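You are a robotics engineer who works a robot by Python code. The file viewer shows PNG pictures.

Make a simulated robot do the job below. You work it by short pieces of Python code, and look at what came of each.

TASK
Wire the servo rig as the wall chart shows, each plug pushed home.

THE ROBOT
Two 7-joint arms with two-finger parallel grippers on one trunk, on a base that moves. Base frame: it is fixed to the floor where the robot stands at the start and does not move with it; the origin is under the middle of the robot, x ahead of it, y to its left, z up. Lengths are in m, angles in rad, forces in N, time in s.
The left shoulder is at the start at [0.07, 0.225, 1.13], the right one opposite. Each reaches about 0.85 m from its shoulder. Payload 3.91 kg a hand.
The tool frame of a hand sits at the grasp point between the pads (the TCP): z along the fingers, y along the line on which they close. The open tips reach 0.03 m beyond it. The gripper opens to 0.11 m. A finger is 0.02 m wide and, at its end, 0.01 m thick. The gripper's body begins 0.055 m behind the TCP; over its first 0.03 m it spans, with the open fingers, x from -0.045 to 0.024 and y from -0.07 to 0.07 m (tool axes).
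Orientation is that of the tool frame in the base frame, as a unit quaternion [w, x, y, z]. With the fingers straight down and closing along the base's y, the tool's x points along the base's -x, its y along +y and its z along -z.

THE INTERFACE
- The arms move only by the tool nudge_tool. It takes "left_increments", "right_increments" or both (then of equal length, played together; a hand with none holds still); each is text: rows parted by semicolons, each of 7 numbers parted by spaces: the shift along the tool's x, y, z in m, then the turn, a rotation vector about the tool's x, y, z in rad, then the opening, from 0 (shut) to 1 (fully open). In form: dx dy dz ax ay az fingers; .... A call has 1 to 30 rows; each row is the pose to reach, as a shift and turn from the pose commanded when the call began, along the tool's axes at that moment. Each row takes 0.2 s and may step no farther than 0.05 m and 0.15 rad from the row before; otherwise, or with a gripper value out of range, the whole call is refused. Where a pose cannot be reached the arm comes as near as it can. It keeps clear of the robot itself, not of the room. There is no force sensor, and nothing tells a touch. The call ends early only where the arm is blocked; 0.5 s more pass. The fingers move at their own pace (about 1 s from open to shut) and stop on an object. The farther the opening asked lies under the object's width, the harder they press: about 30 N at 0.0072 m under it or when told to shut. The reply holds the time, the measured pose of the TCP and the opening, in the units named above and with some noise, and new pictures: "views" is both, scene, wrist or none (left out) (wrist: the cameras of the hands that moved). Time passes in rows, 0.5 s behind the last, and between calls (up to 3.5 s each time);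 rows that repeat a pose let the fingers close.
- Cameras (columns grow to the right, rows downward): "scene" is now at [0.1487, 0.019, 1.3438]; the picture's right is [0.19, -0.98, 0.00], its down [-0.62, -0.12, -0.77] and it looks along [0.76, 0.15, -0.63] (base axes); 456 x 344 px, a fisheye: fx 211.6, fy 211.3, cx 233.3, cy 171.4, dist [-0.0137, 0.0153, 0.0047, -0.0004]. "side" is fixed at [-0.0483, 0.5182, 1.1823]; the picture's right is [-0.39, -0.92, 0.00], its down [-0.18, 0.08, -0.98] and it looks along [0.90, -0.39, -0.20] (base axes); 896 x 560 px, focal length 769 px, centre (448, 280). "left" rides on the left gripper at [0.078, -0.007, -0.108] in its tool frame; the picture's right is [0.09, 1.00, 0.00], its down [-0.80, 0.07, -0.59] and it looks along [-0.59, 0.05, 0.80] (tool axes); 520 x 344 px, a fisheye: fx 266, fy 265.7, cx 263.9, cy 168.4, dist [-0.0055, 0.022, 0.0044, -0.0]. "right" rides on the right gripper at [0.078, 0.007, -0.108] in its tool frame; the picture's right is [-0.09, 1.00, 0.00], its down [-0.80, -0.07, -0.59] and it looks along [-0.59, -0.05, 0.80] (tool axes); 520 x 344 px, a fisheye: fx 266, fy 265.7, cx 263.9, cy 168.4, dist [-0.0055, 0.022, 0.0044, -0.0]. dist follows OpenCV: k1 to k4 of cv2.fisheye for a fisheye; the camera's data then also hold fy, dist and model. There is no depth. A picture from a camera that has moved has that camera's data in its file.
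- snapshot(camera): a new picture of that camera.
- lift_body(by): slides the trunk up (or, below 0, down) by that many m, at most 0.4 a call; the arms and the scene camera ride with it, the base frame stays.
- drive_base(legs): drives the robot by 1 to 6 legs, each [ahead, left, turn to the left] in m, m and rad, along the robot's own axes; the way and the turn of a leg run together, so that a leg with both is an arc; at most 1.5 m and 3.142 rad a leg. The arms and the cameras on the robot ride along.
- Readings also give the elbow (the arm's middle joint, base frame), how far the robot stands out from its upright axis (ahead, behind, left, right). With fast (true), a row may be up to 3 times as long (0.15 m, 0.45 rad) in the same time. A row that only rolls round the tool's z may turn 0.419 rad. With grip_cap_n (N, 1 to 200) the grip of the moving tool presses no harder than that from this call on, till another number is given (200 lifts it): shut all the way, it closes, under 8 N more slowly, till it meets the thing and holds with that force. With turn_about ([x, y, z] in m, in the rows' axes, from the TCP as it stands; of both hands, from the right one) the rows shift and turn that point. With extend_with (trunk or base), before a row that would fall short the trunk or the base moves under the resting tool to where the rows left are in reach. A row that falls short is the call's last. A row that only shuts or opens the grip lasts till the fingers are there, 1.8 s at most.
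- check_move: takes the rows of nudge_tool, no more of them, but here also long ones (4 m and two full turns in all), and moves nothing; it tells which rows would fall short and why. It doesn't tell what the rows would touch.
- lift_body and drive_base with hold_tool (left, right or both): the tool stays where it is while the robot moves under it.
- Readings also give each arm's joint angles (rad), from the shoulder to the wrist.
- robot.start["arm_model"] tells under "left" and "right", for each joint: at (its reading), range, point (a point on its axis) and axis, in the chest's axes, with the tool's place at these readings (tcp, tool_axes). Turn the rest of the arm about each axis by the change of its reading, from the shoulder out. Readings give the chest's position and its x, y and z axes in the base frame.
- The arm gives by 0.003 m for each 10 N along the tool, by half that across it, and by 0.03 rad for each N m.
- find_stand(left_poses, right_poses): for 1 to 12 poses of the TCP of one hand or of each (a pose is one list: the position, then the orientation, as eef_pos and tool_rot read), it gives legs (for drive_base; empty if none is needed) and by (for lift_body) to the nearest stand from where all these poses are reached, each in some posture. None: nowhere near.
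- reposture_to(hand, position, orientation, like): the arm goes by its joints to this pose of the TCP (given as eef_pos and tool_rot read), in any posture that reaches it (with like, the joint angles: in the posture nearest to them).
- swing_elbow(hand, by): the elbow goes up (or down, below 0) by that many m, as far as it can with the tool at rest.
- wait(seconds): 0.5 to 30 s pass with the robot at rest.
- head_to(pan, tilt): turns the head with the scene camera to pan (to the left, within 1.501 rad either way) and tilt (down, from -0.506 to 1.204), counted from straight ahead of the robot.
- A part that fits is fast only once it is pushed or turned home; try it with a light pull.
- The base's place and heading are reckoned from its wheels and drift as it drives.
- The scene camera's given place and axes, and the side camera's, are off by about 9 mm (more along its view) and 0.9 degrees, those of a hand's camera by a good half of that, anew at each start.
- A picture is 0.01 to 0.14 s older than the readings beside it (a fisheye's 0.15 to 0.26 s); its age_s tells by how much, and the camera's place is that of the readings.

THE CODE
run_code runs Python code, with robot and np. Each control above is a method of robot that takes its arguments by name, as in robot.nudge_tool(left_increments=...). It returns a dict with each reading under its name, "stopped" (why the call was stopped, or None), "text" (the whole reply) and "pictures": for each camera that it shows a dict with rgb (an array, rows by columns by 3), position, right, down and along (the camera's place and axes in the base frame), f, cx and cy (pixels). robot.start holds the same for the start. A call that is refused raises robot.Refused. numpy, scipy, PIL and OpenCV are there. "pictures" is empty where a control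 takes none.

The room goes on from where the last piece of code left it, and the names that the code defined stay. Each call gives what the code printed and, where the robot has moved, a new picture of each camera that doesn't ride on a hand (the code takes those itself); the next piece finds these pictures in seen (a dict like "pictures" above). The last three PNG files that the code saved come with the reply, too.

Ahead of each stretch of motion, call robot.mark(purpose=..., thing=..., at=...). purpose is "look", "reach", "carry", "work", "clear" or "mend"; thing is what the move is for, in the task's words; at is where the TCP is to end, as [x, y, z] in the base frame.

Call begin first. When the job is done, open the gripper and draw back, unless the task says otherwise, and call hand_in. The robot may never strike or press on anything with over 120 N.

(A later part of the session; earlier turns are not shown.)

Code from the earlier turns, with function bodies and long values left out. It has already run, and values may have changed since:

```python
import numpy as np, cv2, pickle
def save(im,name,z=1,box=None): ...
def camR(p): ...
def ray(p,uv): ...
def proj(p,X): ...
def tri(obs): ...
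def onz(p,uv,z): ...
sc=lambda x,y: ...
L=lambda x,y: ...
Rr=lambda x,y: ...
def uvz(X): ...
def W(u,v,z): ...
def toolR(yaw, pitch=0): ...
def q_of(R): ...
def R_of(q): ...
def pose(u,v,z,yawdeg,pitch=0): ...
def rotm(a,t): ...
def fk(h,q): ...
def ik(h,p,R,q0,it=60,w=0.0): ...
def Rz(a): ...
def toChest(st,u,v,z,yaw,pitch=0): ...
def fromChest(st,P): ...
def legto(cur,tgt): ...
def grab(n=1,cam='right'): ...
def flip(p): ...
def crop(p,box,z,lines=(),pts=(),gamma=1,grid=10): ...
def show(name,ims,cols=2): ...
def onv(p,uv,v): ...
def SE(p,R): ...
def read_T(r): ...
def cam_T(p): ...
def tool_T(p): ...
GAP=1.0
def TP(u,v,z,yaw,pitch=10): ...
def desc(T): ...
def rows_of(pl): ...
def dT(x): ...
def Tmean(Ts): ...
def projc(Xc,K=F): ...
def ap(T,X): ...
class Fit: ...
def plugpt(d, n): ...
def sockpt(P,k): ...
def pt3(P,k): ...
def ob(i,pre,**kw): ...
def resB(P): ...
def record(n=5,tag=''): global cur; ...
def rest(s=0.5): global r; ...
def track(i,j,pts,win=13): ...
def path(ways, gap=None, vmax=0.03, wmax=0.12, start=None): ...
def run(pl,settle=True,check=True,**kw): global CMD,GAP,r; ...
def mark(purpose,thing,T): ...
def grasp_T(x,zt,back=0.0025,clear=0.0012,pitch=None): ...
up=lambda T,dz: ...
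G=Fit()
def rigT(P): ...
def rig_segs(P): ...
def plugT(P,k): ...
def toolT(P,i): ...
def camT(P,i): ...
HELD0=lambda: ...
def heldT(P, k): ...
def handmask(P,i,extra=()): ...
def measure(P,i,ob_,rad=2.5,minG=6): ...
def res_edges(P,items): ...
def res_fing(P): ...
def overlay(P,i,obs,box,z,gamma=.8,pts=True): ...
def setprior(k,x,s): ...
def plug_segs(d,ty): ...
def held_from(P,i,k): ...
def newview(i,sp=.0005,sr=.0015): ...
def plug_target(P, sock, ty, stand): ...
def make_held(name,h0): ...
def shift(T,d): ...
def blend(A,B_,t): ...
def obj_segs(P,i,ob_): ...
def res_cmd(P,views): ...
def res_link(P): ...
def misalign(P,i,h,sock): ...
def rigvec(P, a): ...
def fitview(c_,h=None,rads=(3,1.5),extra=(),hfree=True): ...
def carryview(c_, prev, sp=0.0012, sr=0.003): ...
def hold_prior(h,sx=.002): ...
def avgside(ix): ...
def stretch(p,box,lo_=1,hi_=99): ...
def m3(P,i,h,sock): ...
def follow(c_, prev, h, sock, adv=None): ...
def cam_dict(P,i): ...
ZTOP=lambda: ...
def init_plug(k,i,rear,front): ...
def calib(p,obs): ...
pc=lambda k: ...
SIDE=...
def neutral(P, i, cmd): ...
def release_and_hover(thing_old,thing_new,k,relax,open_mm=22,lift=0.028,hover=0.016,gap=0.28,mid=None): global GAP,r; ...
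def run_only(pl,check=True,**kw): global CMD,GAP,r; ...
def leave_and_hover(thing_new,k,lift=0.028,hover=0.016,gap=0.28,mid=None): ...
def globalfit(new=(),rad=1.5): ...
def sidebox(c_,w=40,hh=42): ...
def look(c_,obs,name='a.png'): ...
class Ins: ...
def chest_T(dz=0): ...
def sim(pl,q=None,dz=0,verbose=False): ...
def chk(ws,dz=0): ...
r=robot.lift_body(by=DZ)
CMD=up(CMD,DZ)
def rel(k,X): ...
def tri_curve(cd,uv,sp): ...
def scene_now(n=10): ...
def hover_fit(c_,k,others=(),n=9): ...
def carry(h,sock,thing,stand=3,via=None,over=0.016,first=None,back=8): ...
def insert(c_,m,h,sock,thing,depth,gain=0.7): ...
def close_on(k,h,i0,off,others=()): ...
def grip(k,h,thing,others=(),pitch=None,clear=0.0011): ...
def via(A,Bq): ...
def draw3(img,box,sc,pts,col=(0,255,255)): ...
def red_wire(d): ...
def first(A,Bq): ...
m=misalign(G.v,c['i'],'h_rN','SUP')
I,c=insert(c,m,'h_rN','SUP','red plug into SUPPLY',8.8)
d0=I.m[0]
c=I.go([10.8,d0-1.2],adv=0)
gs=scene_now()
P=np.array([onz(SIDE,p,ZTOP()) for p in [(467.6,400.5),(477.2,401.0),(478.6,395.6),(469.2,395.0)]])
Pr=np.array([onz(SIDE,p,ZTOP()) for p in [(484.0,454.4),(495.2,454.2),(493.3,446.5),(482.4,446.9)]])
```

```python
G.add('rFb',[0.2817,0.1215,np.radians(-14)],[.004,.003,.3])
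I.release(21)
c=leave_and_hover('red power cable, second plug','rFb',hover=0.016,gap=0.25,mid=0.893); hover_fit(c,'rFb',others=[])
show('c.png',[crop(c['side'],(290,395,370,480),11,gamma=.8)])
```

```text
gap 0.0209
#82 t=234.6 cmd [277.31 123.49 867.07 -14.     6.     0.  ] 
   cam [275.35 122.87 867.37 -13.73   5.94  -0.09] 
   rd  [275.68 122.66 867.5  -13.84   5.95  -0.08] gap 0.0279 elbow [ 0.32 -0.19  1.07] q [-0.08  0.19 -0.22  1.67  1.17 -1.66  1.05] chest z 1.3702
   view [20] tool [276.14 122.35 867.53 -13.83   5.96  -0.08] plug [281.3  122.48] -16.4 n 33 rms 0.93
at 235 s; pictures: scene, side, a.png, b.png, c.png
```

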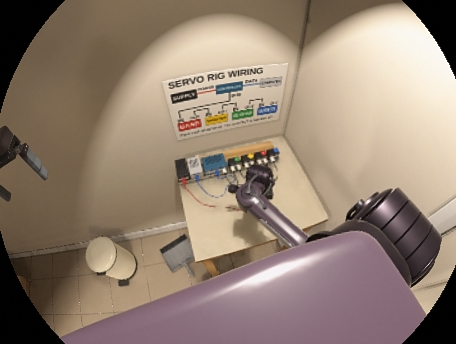

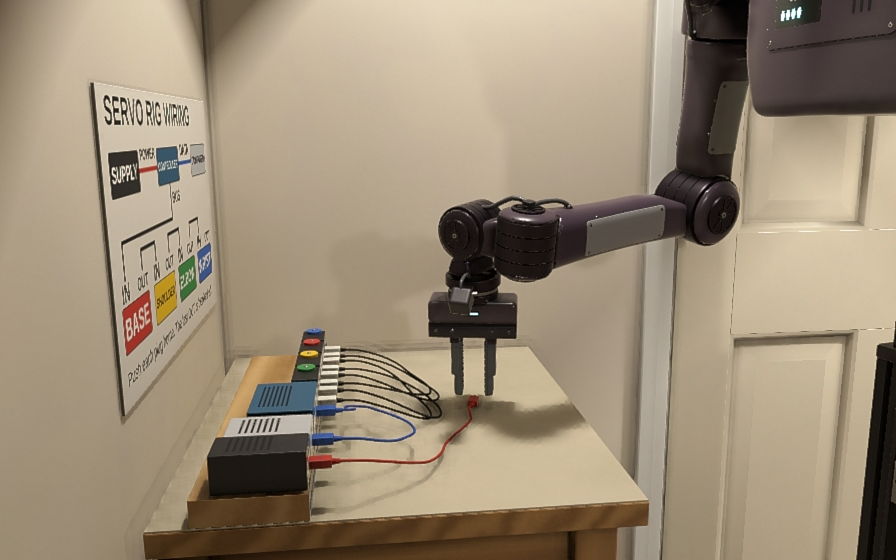

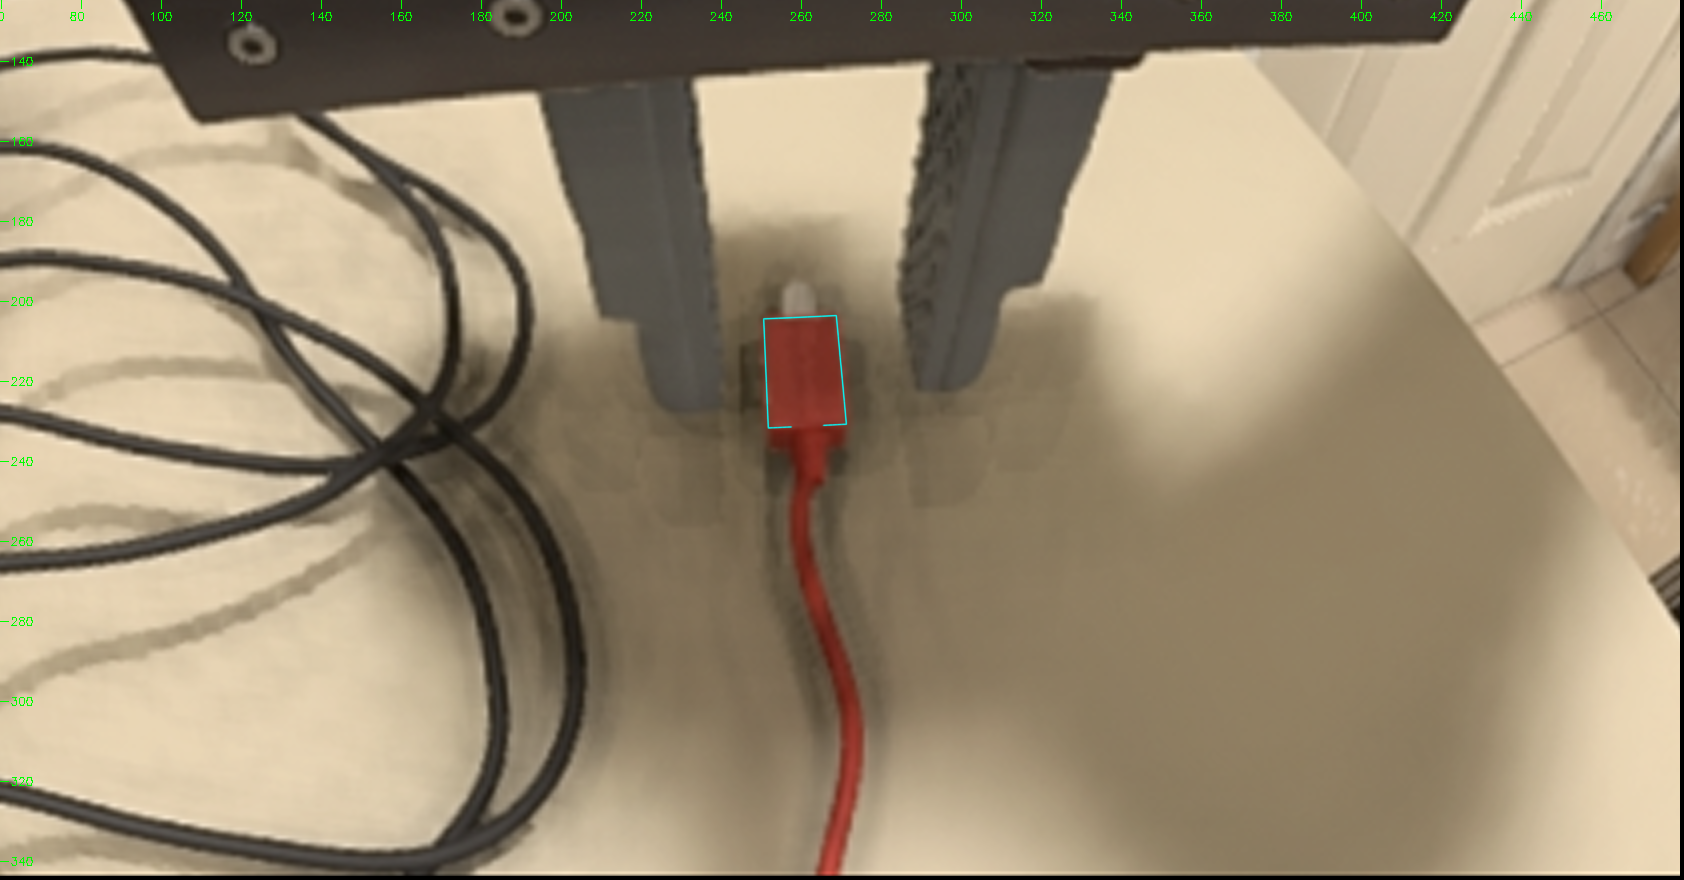

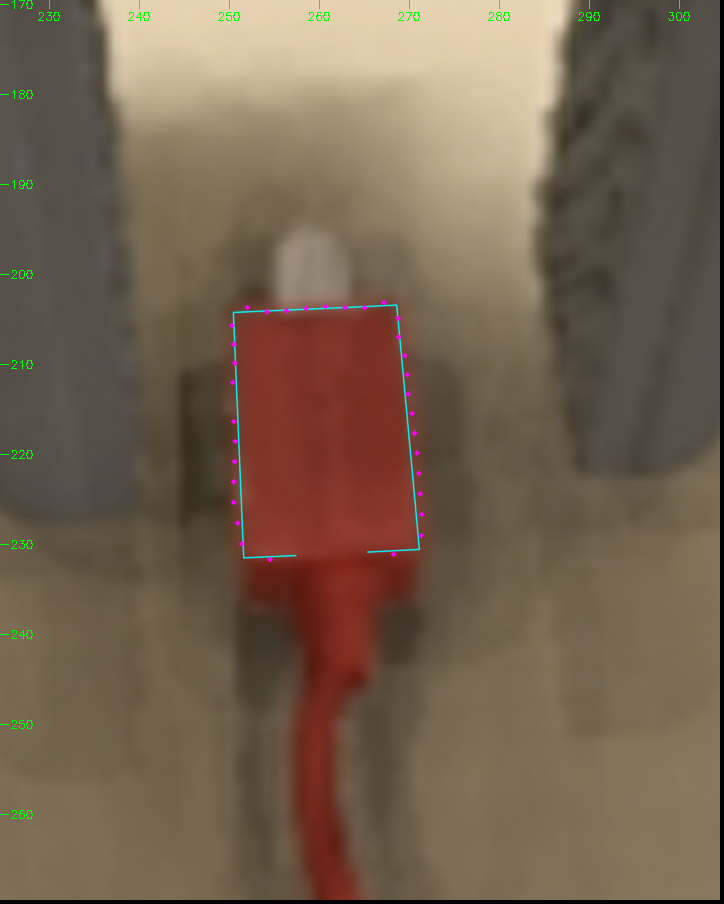

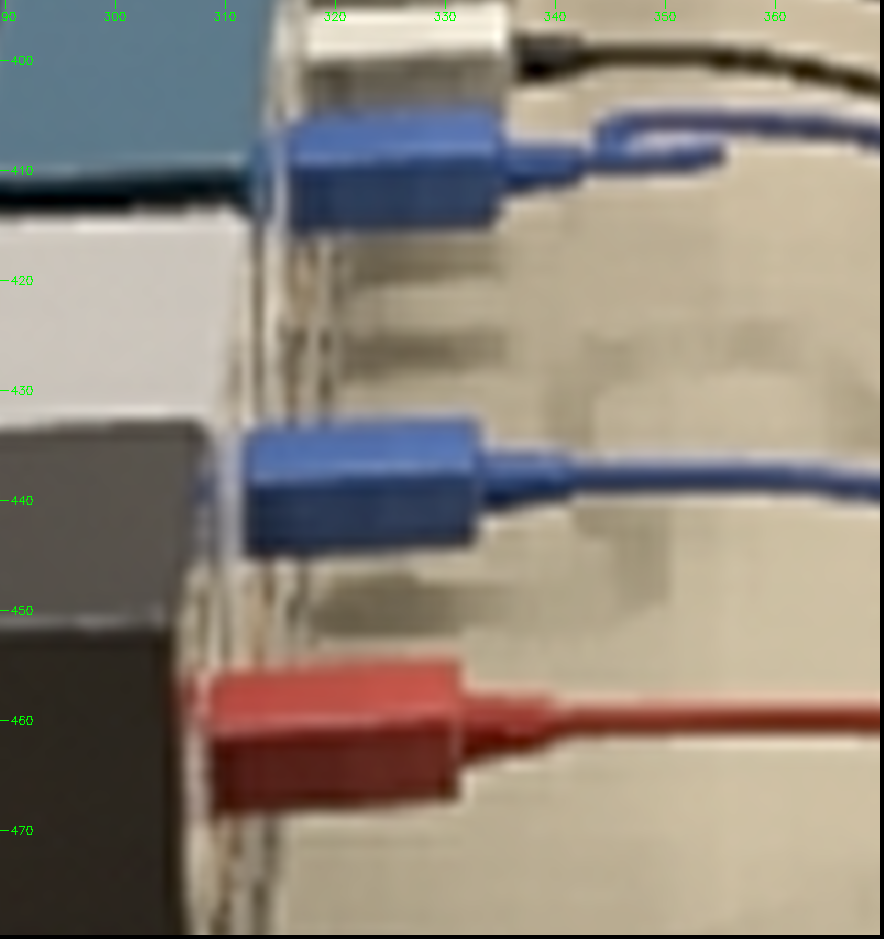

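```python
c=grip('rFb','h_rF','red power cable, second plug',others=[])
```

```text
#83 t=236.9 cmd [277.25 125.01 850.83 -16.37   6.     0.  ] 
   cam [275.72 124.49 850.64 -16.11   6.05  -0.11] 
   rd  [275.43 123.53 850.5  -16.11   5.9   -0.21] gap 0.0118 elbow [ 0.3  -0.19  1.07] q [-0.07  0.12 -0.16  1.6   1.16 -1.59  1.04] chest z 1.3702
   tool [275.95 123.87 851.03 -16.15   5.99  -0.12] n 11 plug in tool [-2.58  0.21 28.23  2.15 -0.12 -3.85]
   held [-2.42  0.2  28.23  0.17 -0.48  1.58]
at 237 s; pictures: scene, side, c.png
```

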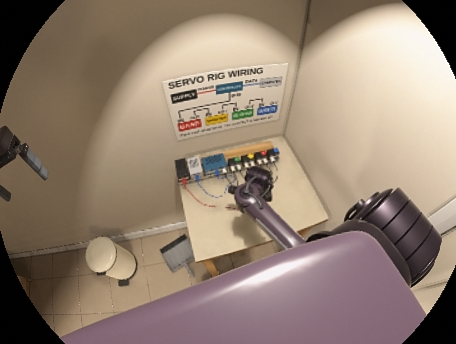

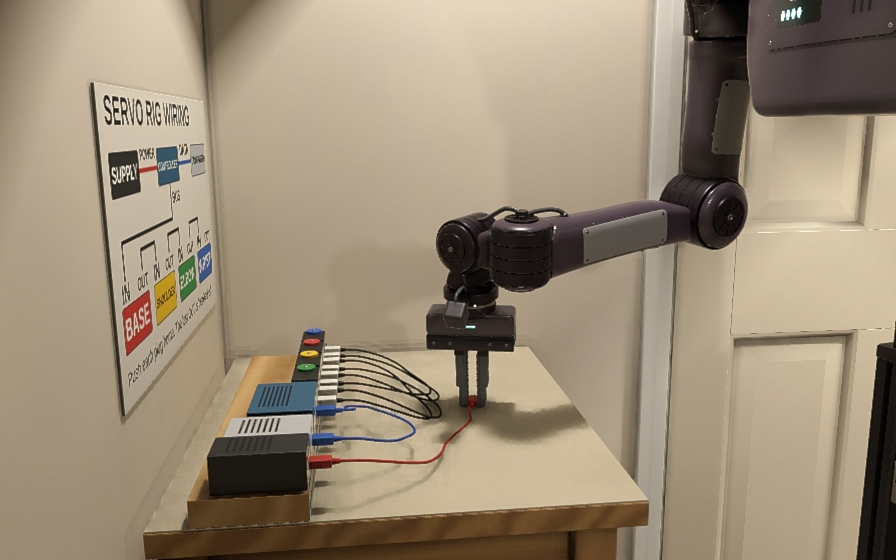

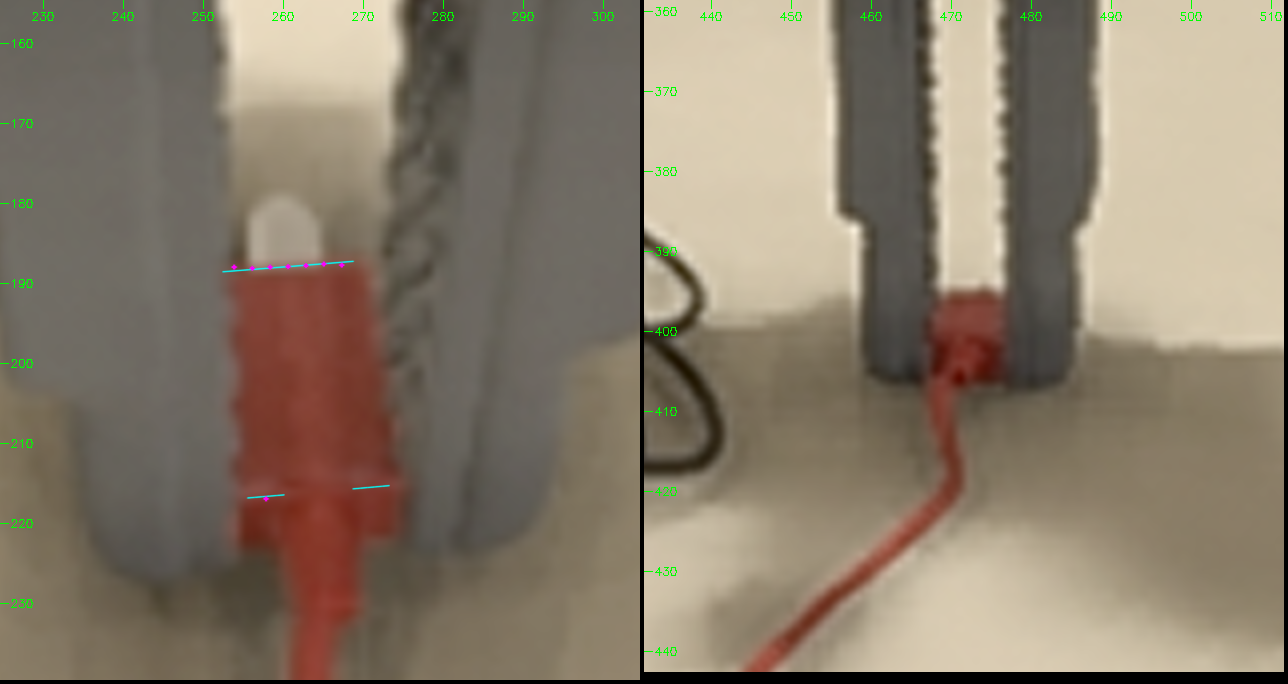

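```python
def first(A,Bq):
    w1=blend(A,Bq,0.04); w1[:3,3]=A[:3,3]+[-.001,.002,.028]
    w2=blend(A,Bq,0.36); w2[:3,3]=[0.258,0.165,Bq[2,3]+0.010]
    w3=blend(A,Bq,0.74); w3[:3,3]=[0.205,0.222,Bq[2,3]+0.018]
    w4=blend(A,Bq,0.95); w4[:3,3]=[0.150,0.260,Bq[2,3]+0.018]
    return [w1,w2,w3,w4]
c,m=carry('h_rF','C_POW','red plug to the controller POWER',stand=3,first=first); look(c,['rig','h_rF'])
```

```text
#84 t=242.8 cmd [133.87 295.57 892.04  88.86   5.97  -0.01] 
   cam [133.66 295.6  892.41  88.74   6.23  -0.03] 
   rd  [131.89 295.24 893.3   88.55   6.24  -0.03] gap 0.0118 elbow [ 0.23 -0.07  1.1 ] q [ 0.37 -0.04 -0.14  1.22  0.3  -1.48  0.05] chest z 1.3692
   fit [  0.7 106. ] held [-2.42  0.2  28.23  0.44 -0.6   0.83] 
   nose (in,left,up; roll,pitch,yaw) [-3.53 -0.32  1.15  0.   -0.25 -0.27]
at 243 s; pictures: scene, side, a.png, b.png
```

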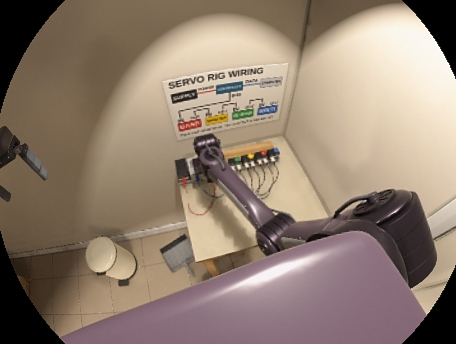

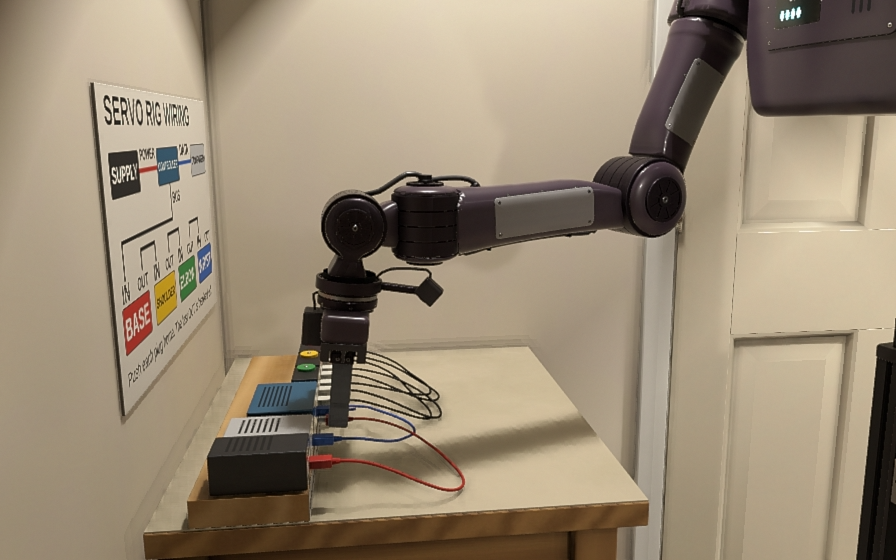

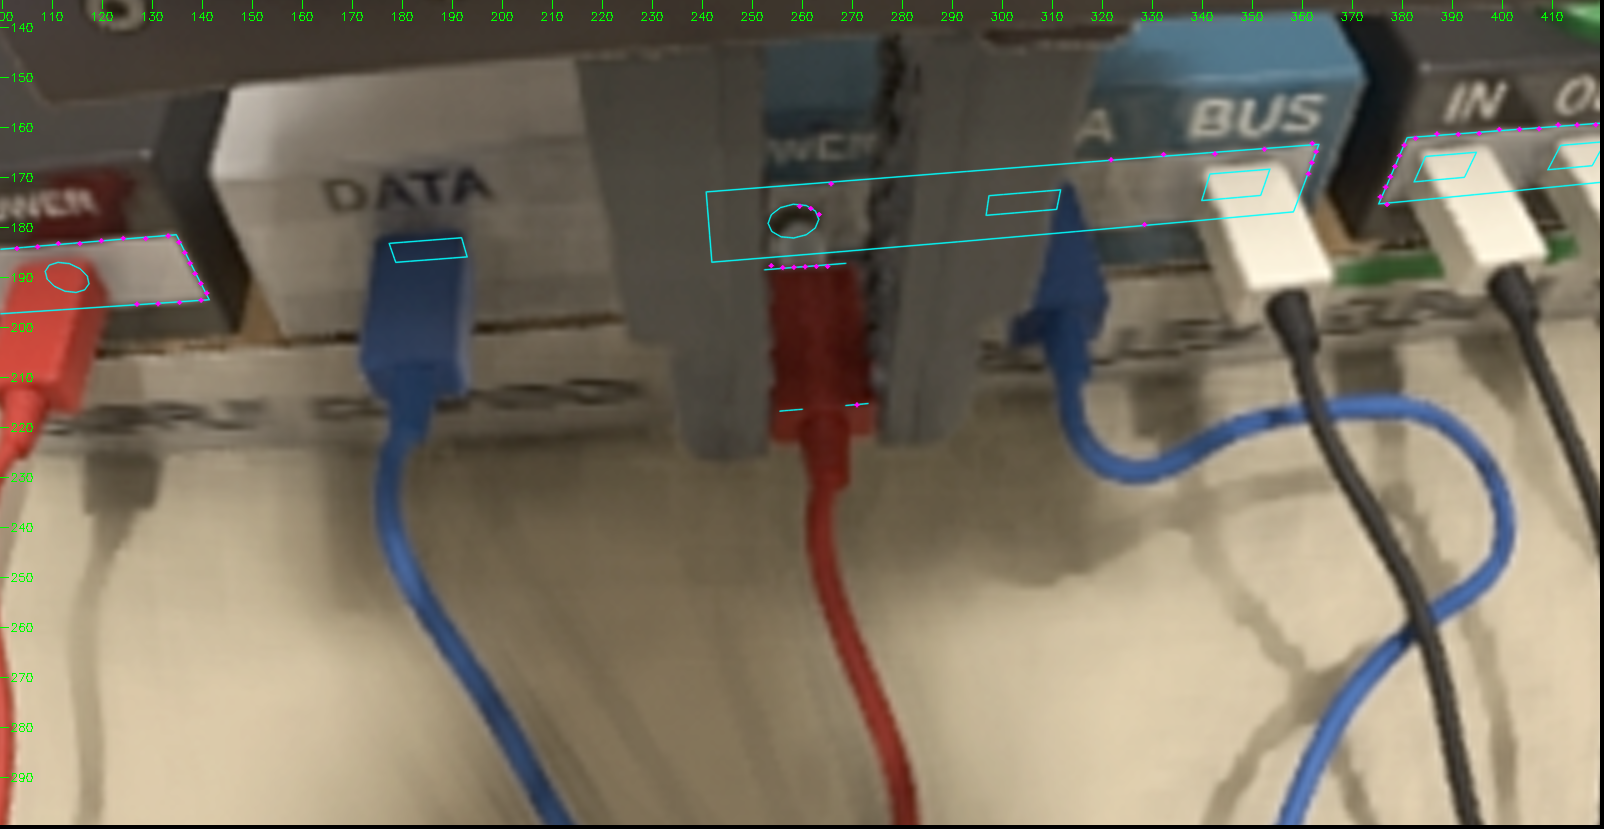

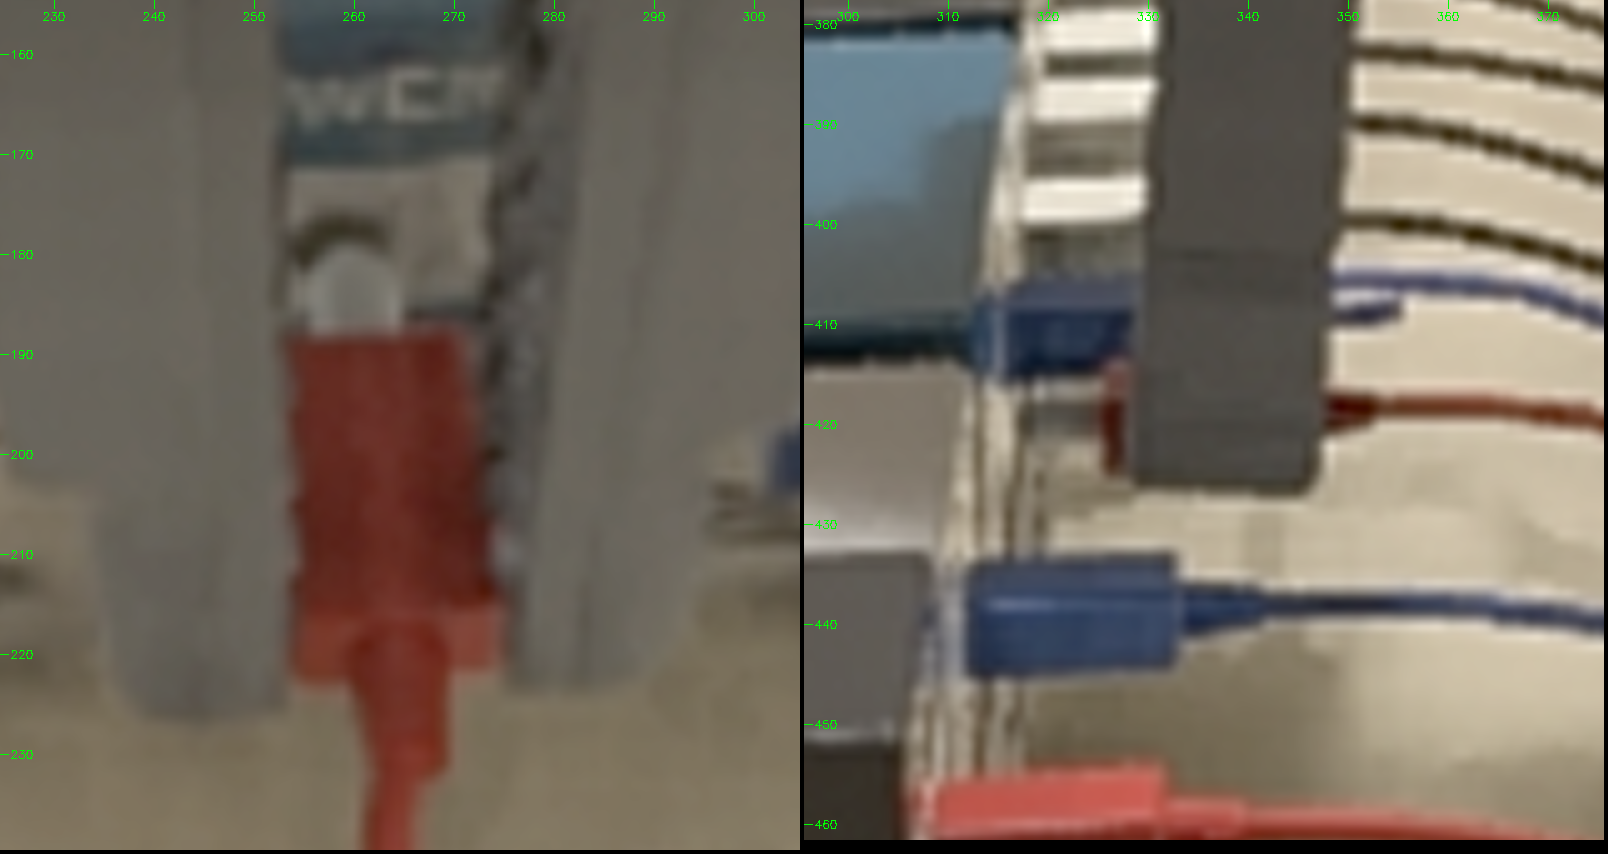

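```python
I,c=insert(c,m,'h_rF','C_POW','red plug into the controller POWER',8.8)
```

```text
#85 t=244.0 cmd [133.62 297.9  891.2   88.86   5.97  -0.01] 
   cam [131.5  297.94 892.12  88.59   6.12   0.02] 
   rd  [132.18 297.51 892.    88.64   6.07  -0.06] gap 0.0118 elbow [ 0.22 -0.07  1.1 ] q [ 0.38 -0.04 -0.13  1.2   0.3  -1.48  0.05] chest z 1.3691
   fit [ 0.81 96.  ] nose (in,left,up; roll,pitch,yaw) [-1.17  0.31  0.09  0.01 -0.12 -0.26]
   commanded in -1.2 lag -0.03
#86 t=245.6 cmd [133.9  305.07 891.1   88.86   5.97  -0.01] 
   cam [132.42 302.36 892.49  88.63   5.64  -0.04] 
   rd  [132.41 300.69 892.4   88.65   5.57   0.03] gap 0.0118 elbow [ 0.22 -0.06  1.1 ] q [ 0.41 -0.05 -0.13  1.16  0.29 -1.48  0.05] chest z 1.369
   fit [ 0.78 92.  ] nose (in,left,up; roll,pitch,yaw) [ 3.19  0.27  0.02 -0.04  0.41 -0.21]
   commanded in 6 lag 2.81
#87 t=247.0 cmd [134.05 313.37 891.1   88.86   5.97  -0.01] 
   cam [132.89 306.56 893.04  88.89   5.21  -0.1 ] 
   rd  [131.29 305.68 892.    88.9    5.25  -0.03] gap 0.0118 elbow [ 0.22 -0.05  1.11] q [ 0.44 -0.05 -0.11  1.11  0.28 -1.47  0.05] chest z 1.3689
   fit [ 0.78 88.  ] nose (in,left,up; roll,pitch,yaw) [ 8.36  0.19 -0.09 -0.09  0.77 -0.01]
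   commanded in 14.3 lag 5.94
at 247 s; pictures: scene, side, a.png, b.png
```

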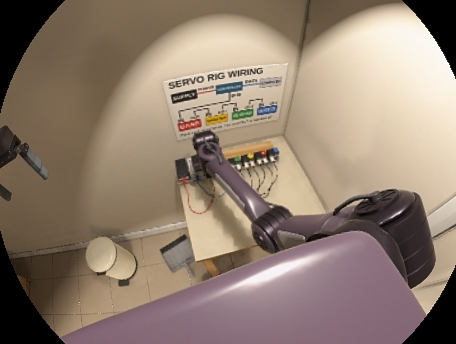

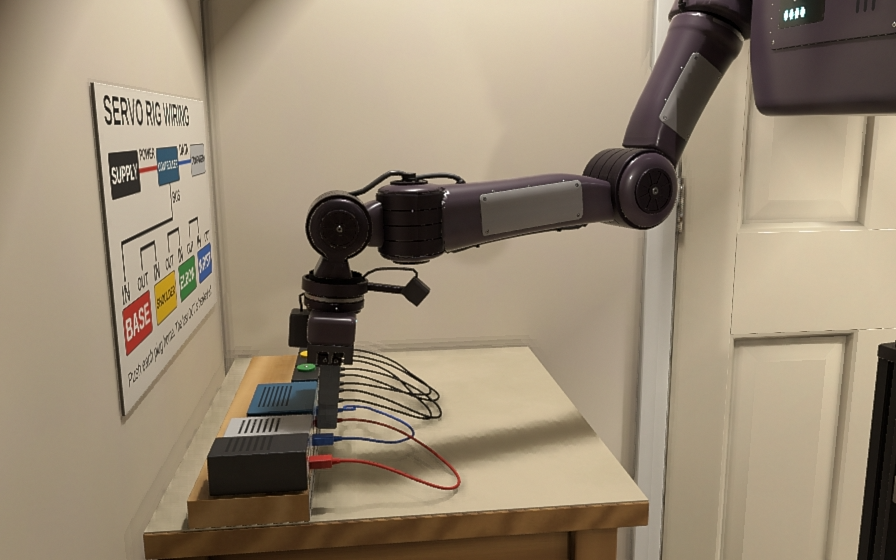

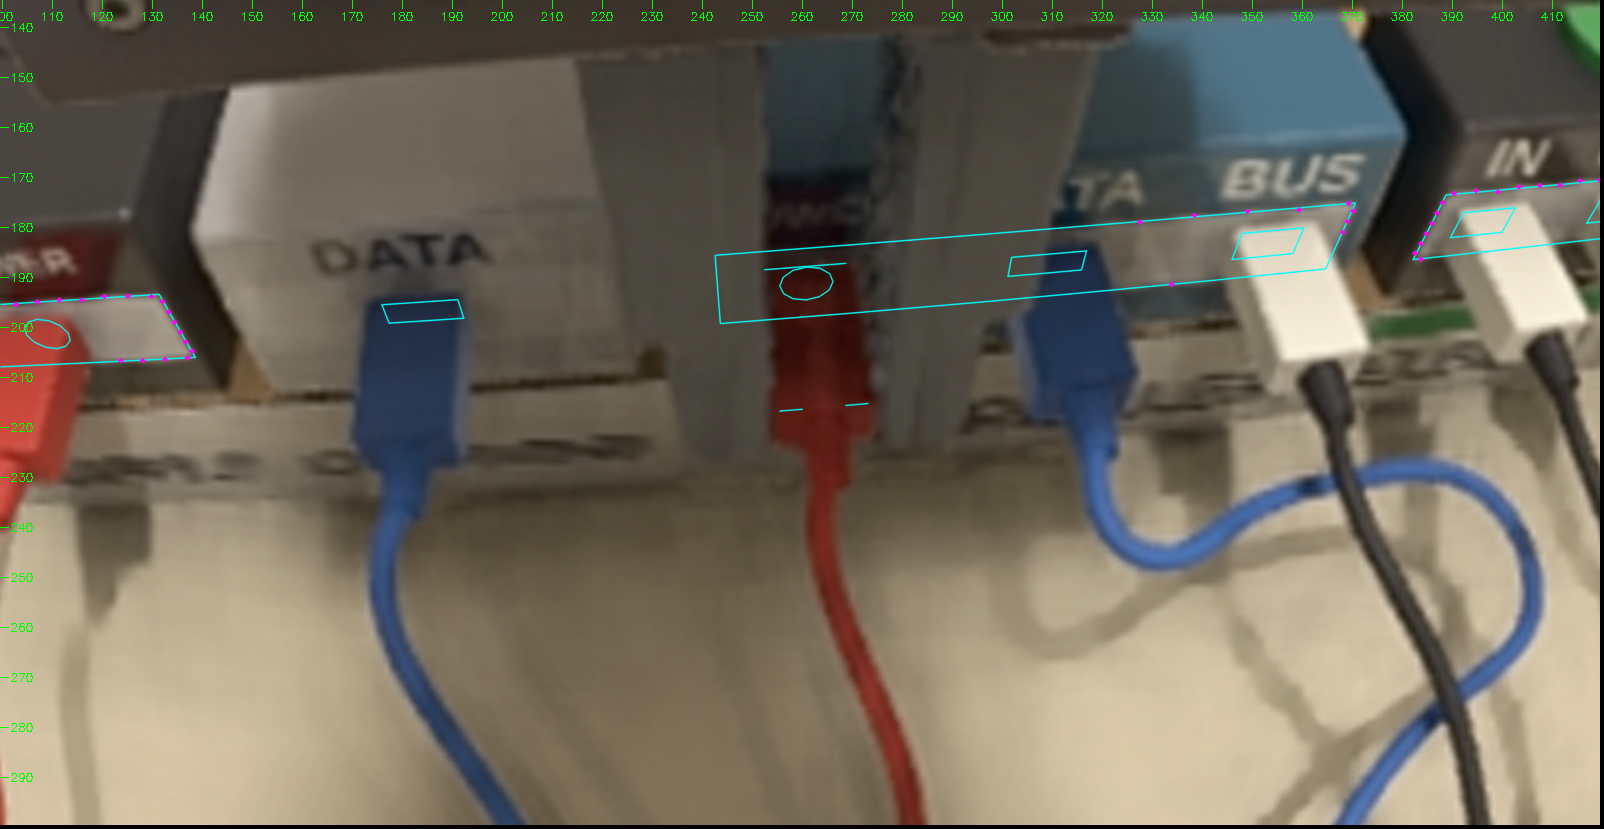

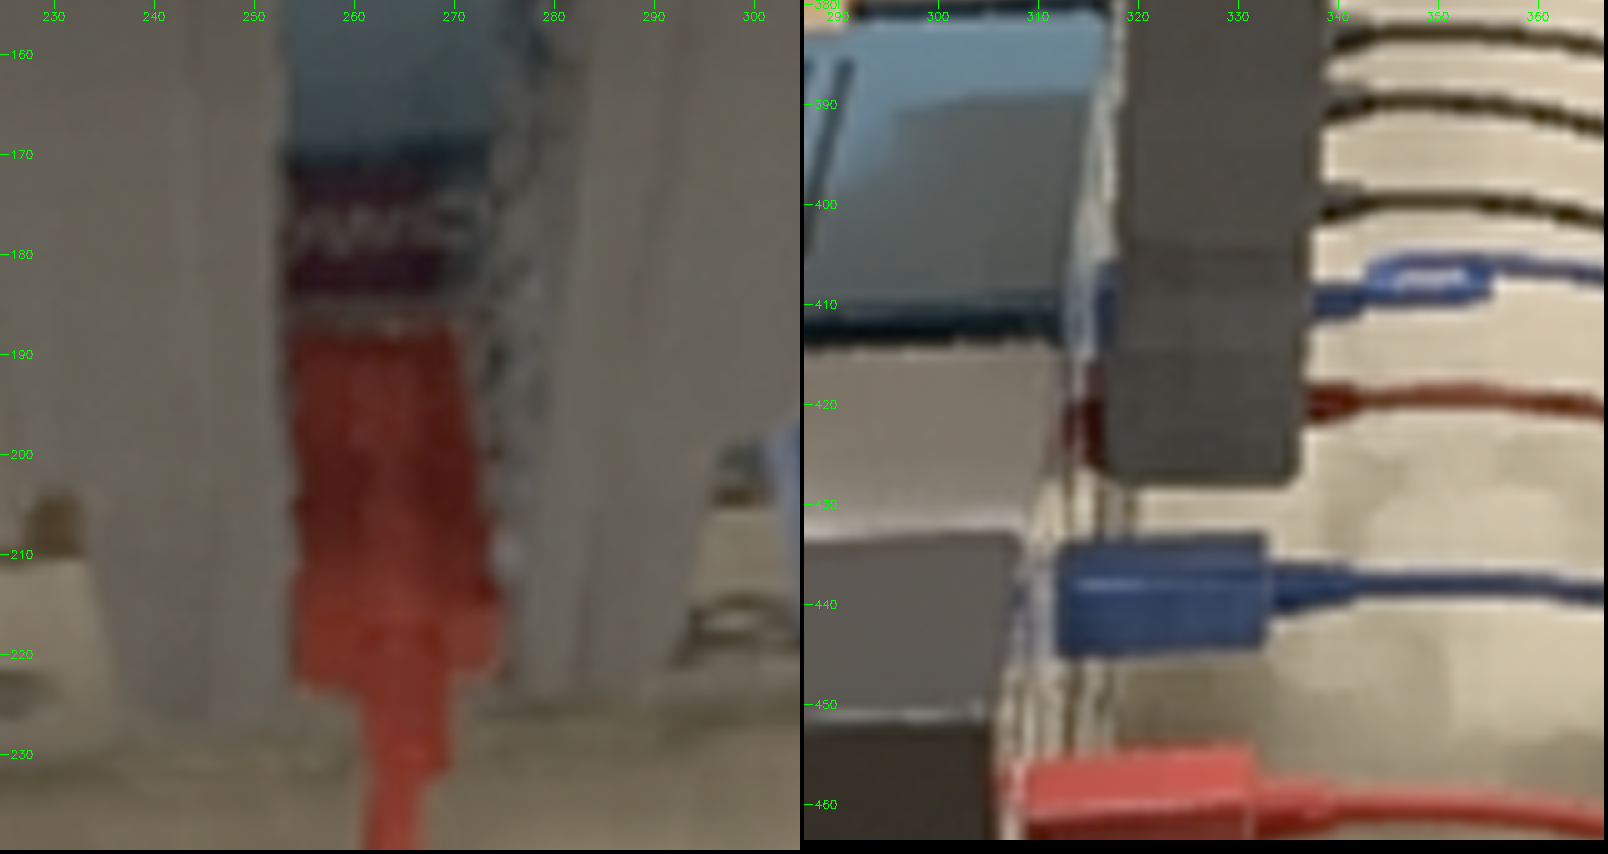

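```python
d0=I.m[0]; c=I.go([10.8,d0-1.2],adv=0); print(d0,I.m[0]); assert abs(I.m[0]-d0)<0.3
Tn=CMD.copy()
w1=shift(Tn,rigvec(G.v,[-2,0,14])); w2=shift(Tn,rigvec(G.v,[-14,0,40]))
Te=TP(0.215,0.205,1.00,88.9,8)
I.release(20)
mark('clear','servo rig, after the last plug',Te)
c=run(path([w1,w2,Te],gap=[GAP,GAP,1.0],vmax=[.012,.025,.03]))
gs=scene_now()
show('a.png',[crop(c,(60,120,470,344),4,gamma=.8)])
show('b.png',[crop(c['side'],(290,325,370,480),7,gamma=.8),crop(gs,(165,135,295,225),9)])
```

```text
#88 t=248.1 cmd [133.92 306.23 891.1   88.86   5.97  -0.01] 
   cam [132.09 306.56 891.77  88.68   6.15   0.05] 
   rd  [131.28 305.36 891.7   88.56   6.14   0.04] gap 0.0118 elbow [ 0.22 -0.06  1.1 ] q [ 0.41 -0.05 -0.12  1.16  0.29 -1.46  0.05] chest z 1.3694
   fit [ 0.79 90.  ] nose (in,left,up; roll,pitch,yaw) [ 8.41  0.14 -0.03  0.02 -0.17 -0.17]
   commanded in 7.159999999999999 lag -1.25
8.36 8.41
   gap 0.02
#89 t=255.0 cmd [ 215.   205.  1000.    88.9    8.     0. ] 
   cam [ 214.14  204.89 1000.78   88.96    7.85   -0.09] 
   rd  [ 212.12  204.73 1002.2    89.04    7.86    0.02] gap 0.1102 elbow [0.46 0.02 1.28] q [ 1.07  0.92 -1.26  1.76 -1.44 -0.43  2.53] chest z 1.3699
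at 255 s; pictures: scene, side, a.png, b.png
```

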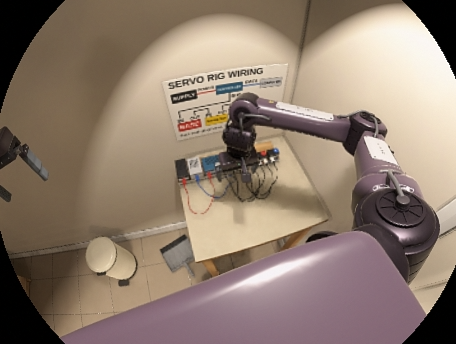

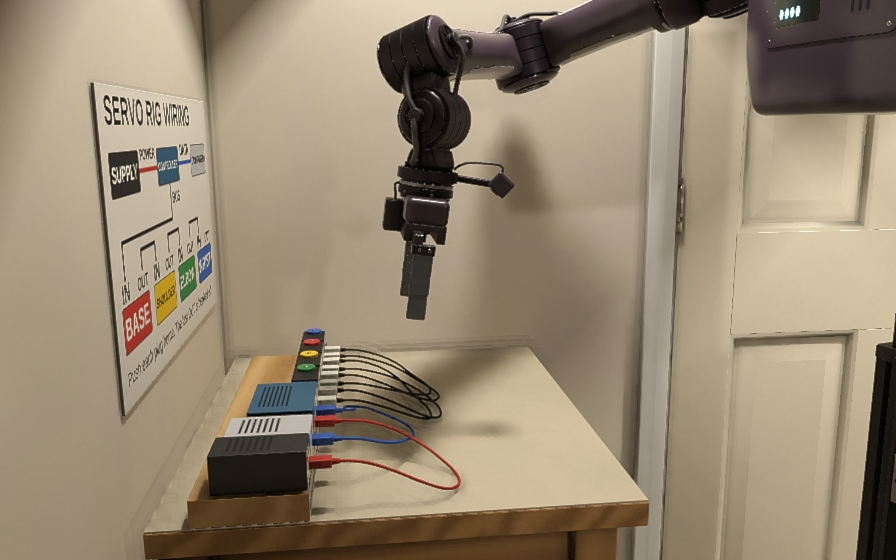

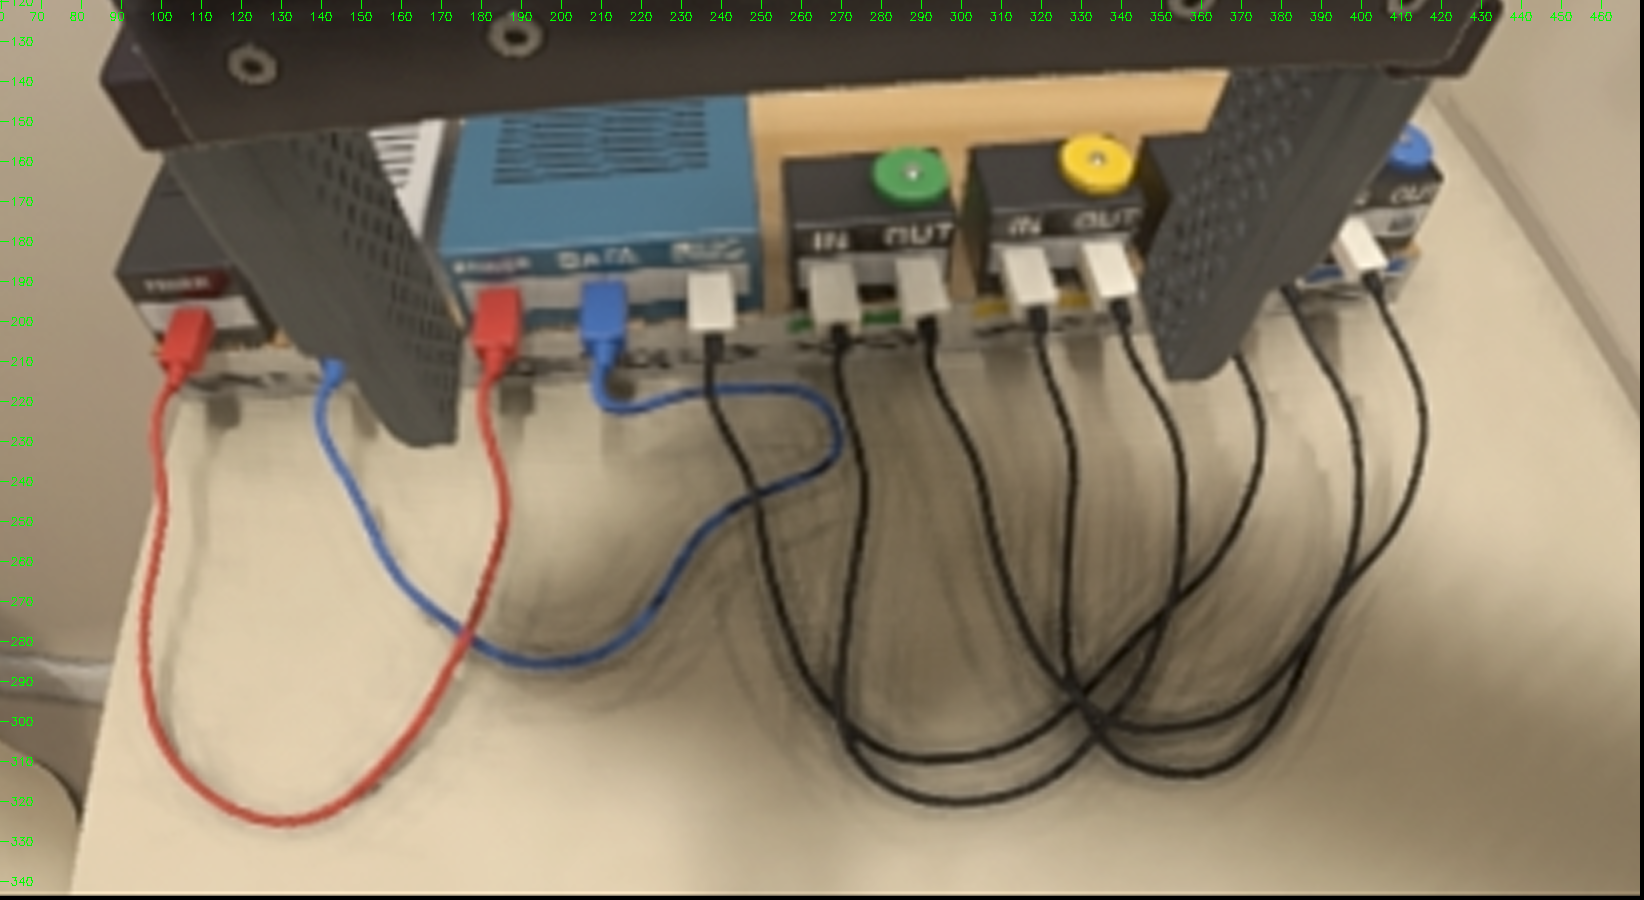

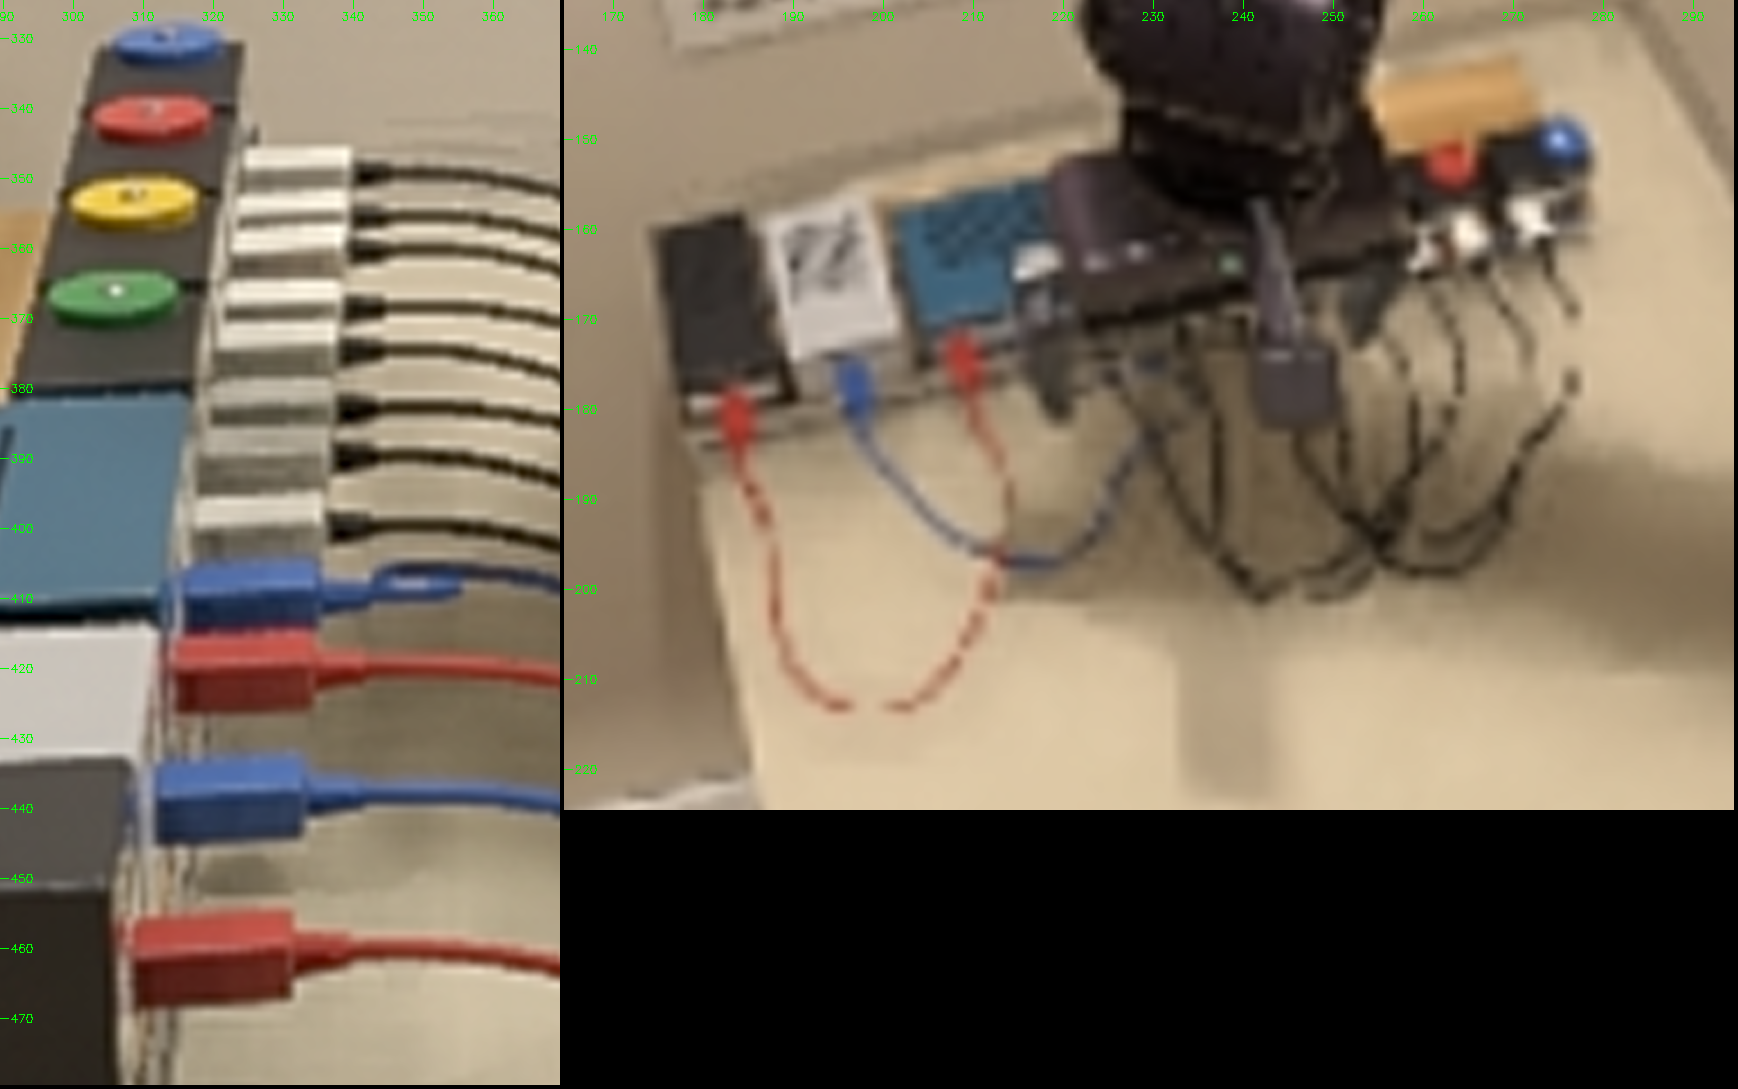

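```python
ss=[robot.snapshot(camera='side')['pictures']['side']['rgb'].astype(float) for _ in range(6)]
avg=dict(c['side']); avg['rgb']=np.mean(ss,0).astype(np.uint8)
ln=[([(325.0,345),(308.0,468)],(0,255,255)),([(339.9,345),(330.9,468)],(0,255,255))]
show('a.png',[crop(avg,(305,340,355,410),14,lines=ln),crop(avg,(300,400,350,472),14,lines=ln)],2)
src=np.float32([[93,84],[203,101],[215,305],[124,415]]); dst=np.float32([[0,0],[900,0],[900,480],[0,480]])
ch=cv2.warpPerspective(avg['rgb'],cv2.getPerspectiveTransform(src,dst),(900,480),flags=cv2.INTER_CUBIC)
show('b.png',[ch,crop(seen['scene'],(160,60,295,145),6)],2)
print(r['text'][:1200])
```

```text
time: 255.0
left_eef_pos: [0.2657, 0.2141, 1.3466]
left_tool_rot: [-0.001, -0.671, 0.741, 0.0]
left_finger_gap: 0.1103
left_joint angles: [2.772, 0.649, -2.435, 1.792, -1.457, 0.84, 2.349]
left_elbow: [0.1089, -0.0431, 1.5955]
right_eef_pos: [0.7753, 0.1934, 1.0022]
right_tool_rot: [0.055, -0.594, 0.802, 0.041]
right_finger_gap: 0.1102
right_joint angles: [1.068, 0.922, -1.265, 1.765, -1.442, -0.428, 2.529]
right_elbow: [0.959, -0.0553, 1.2782]
trunk travel left (down, up): [-0.865, 0.075]
robot x, y, heading: [0.4803, -0.2577, 1.474]
stands out: [0.52, 0.265, 0.476, 0.528]
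chest position: [0.4851, -0.2514, 1.3699]
chest axes: [[0.097, 0.9953, -0.0038], [-0.9953, 0.097, 0.0002], [0.0006, 0.0037, 1.0]]
head pan, tilt: [-0.499, 0.948]
at 255 s; pictures: a.png, b.png
```

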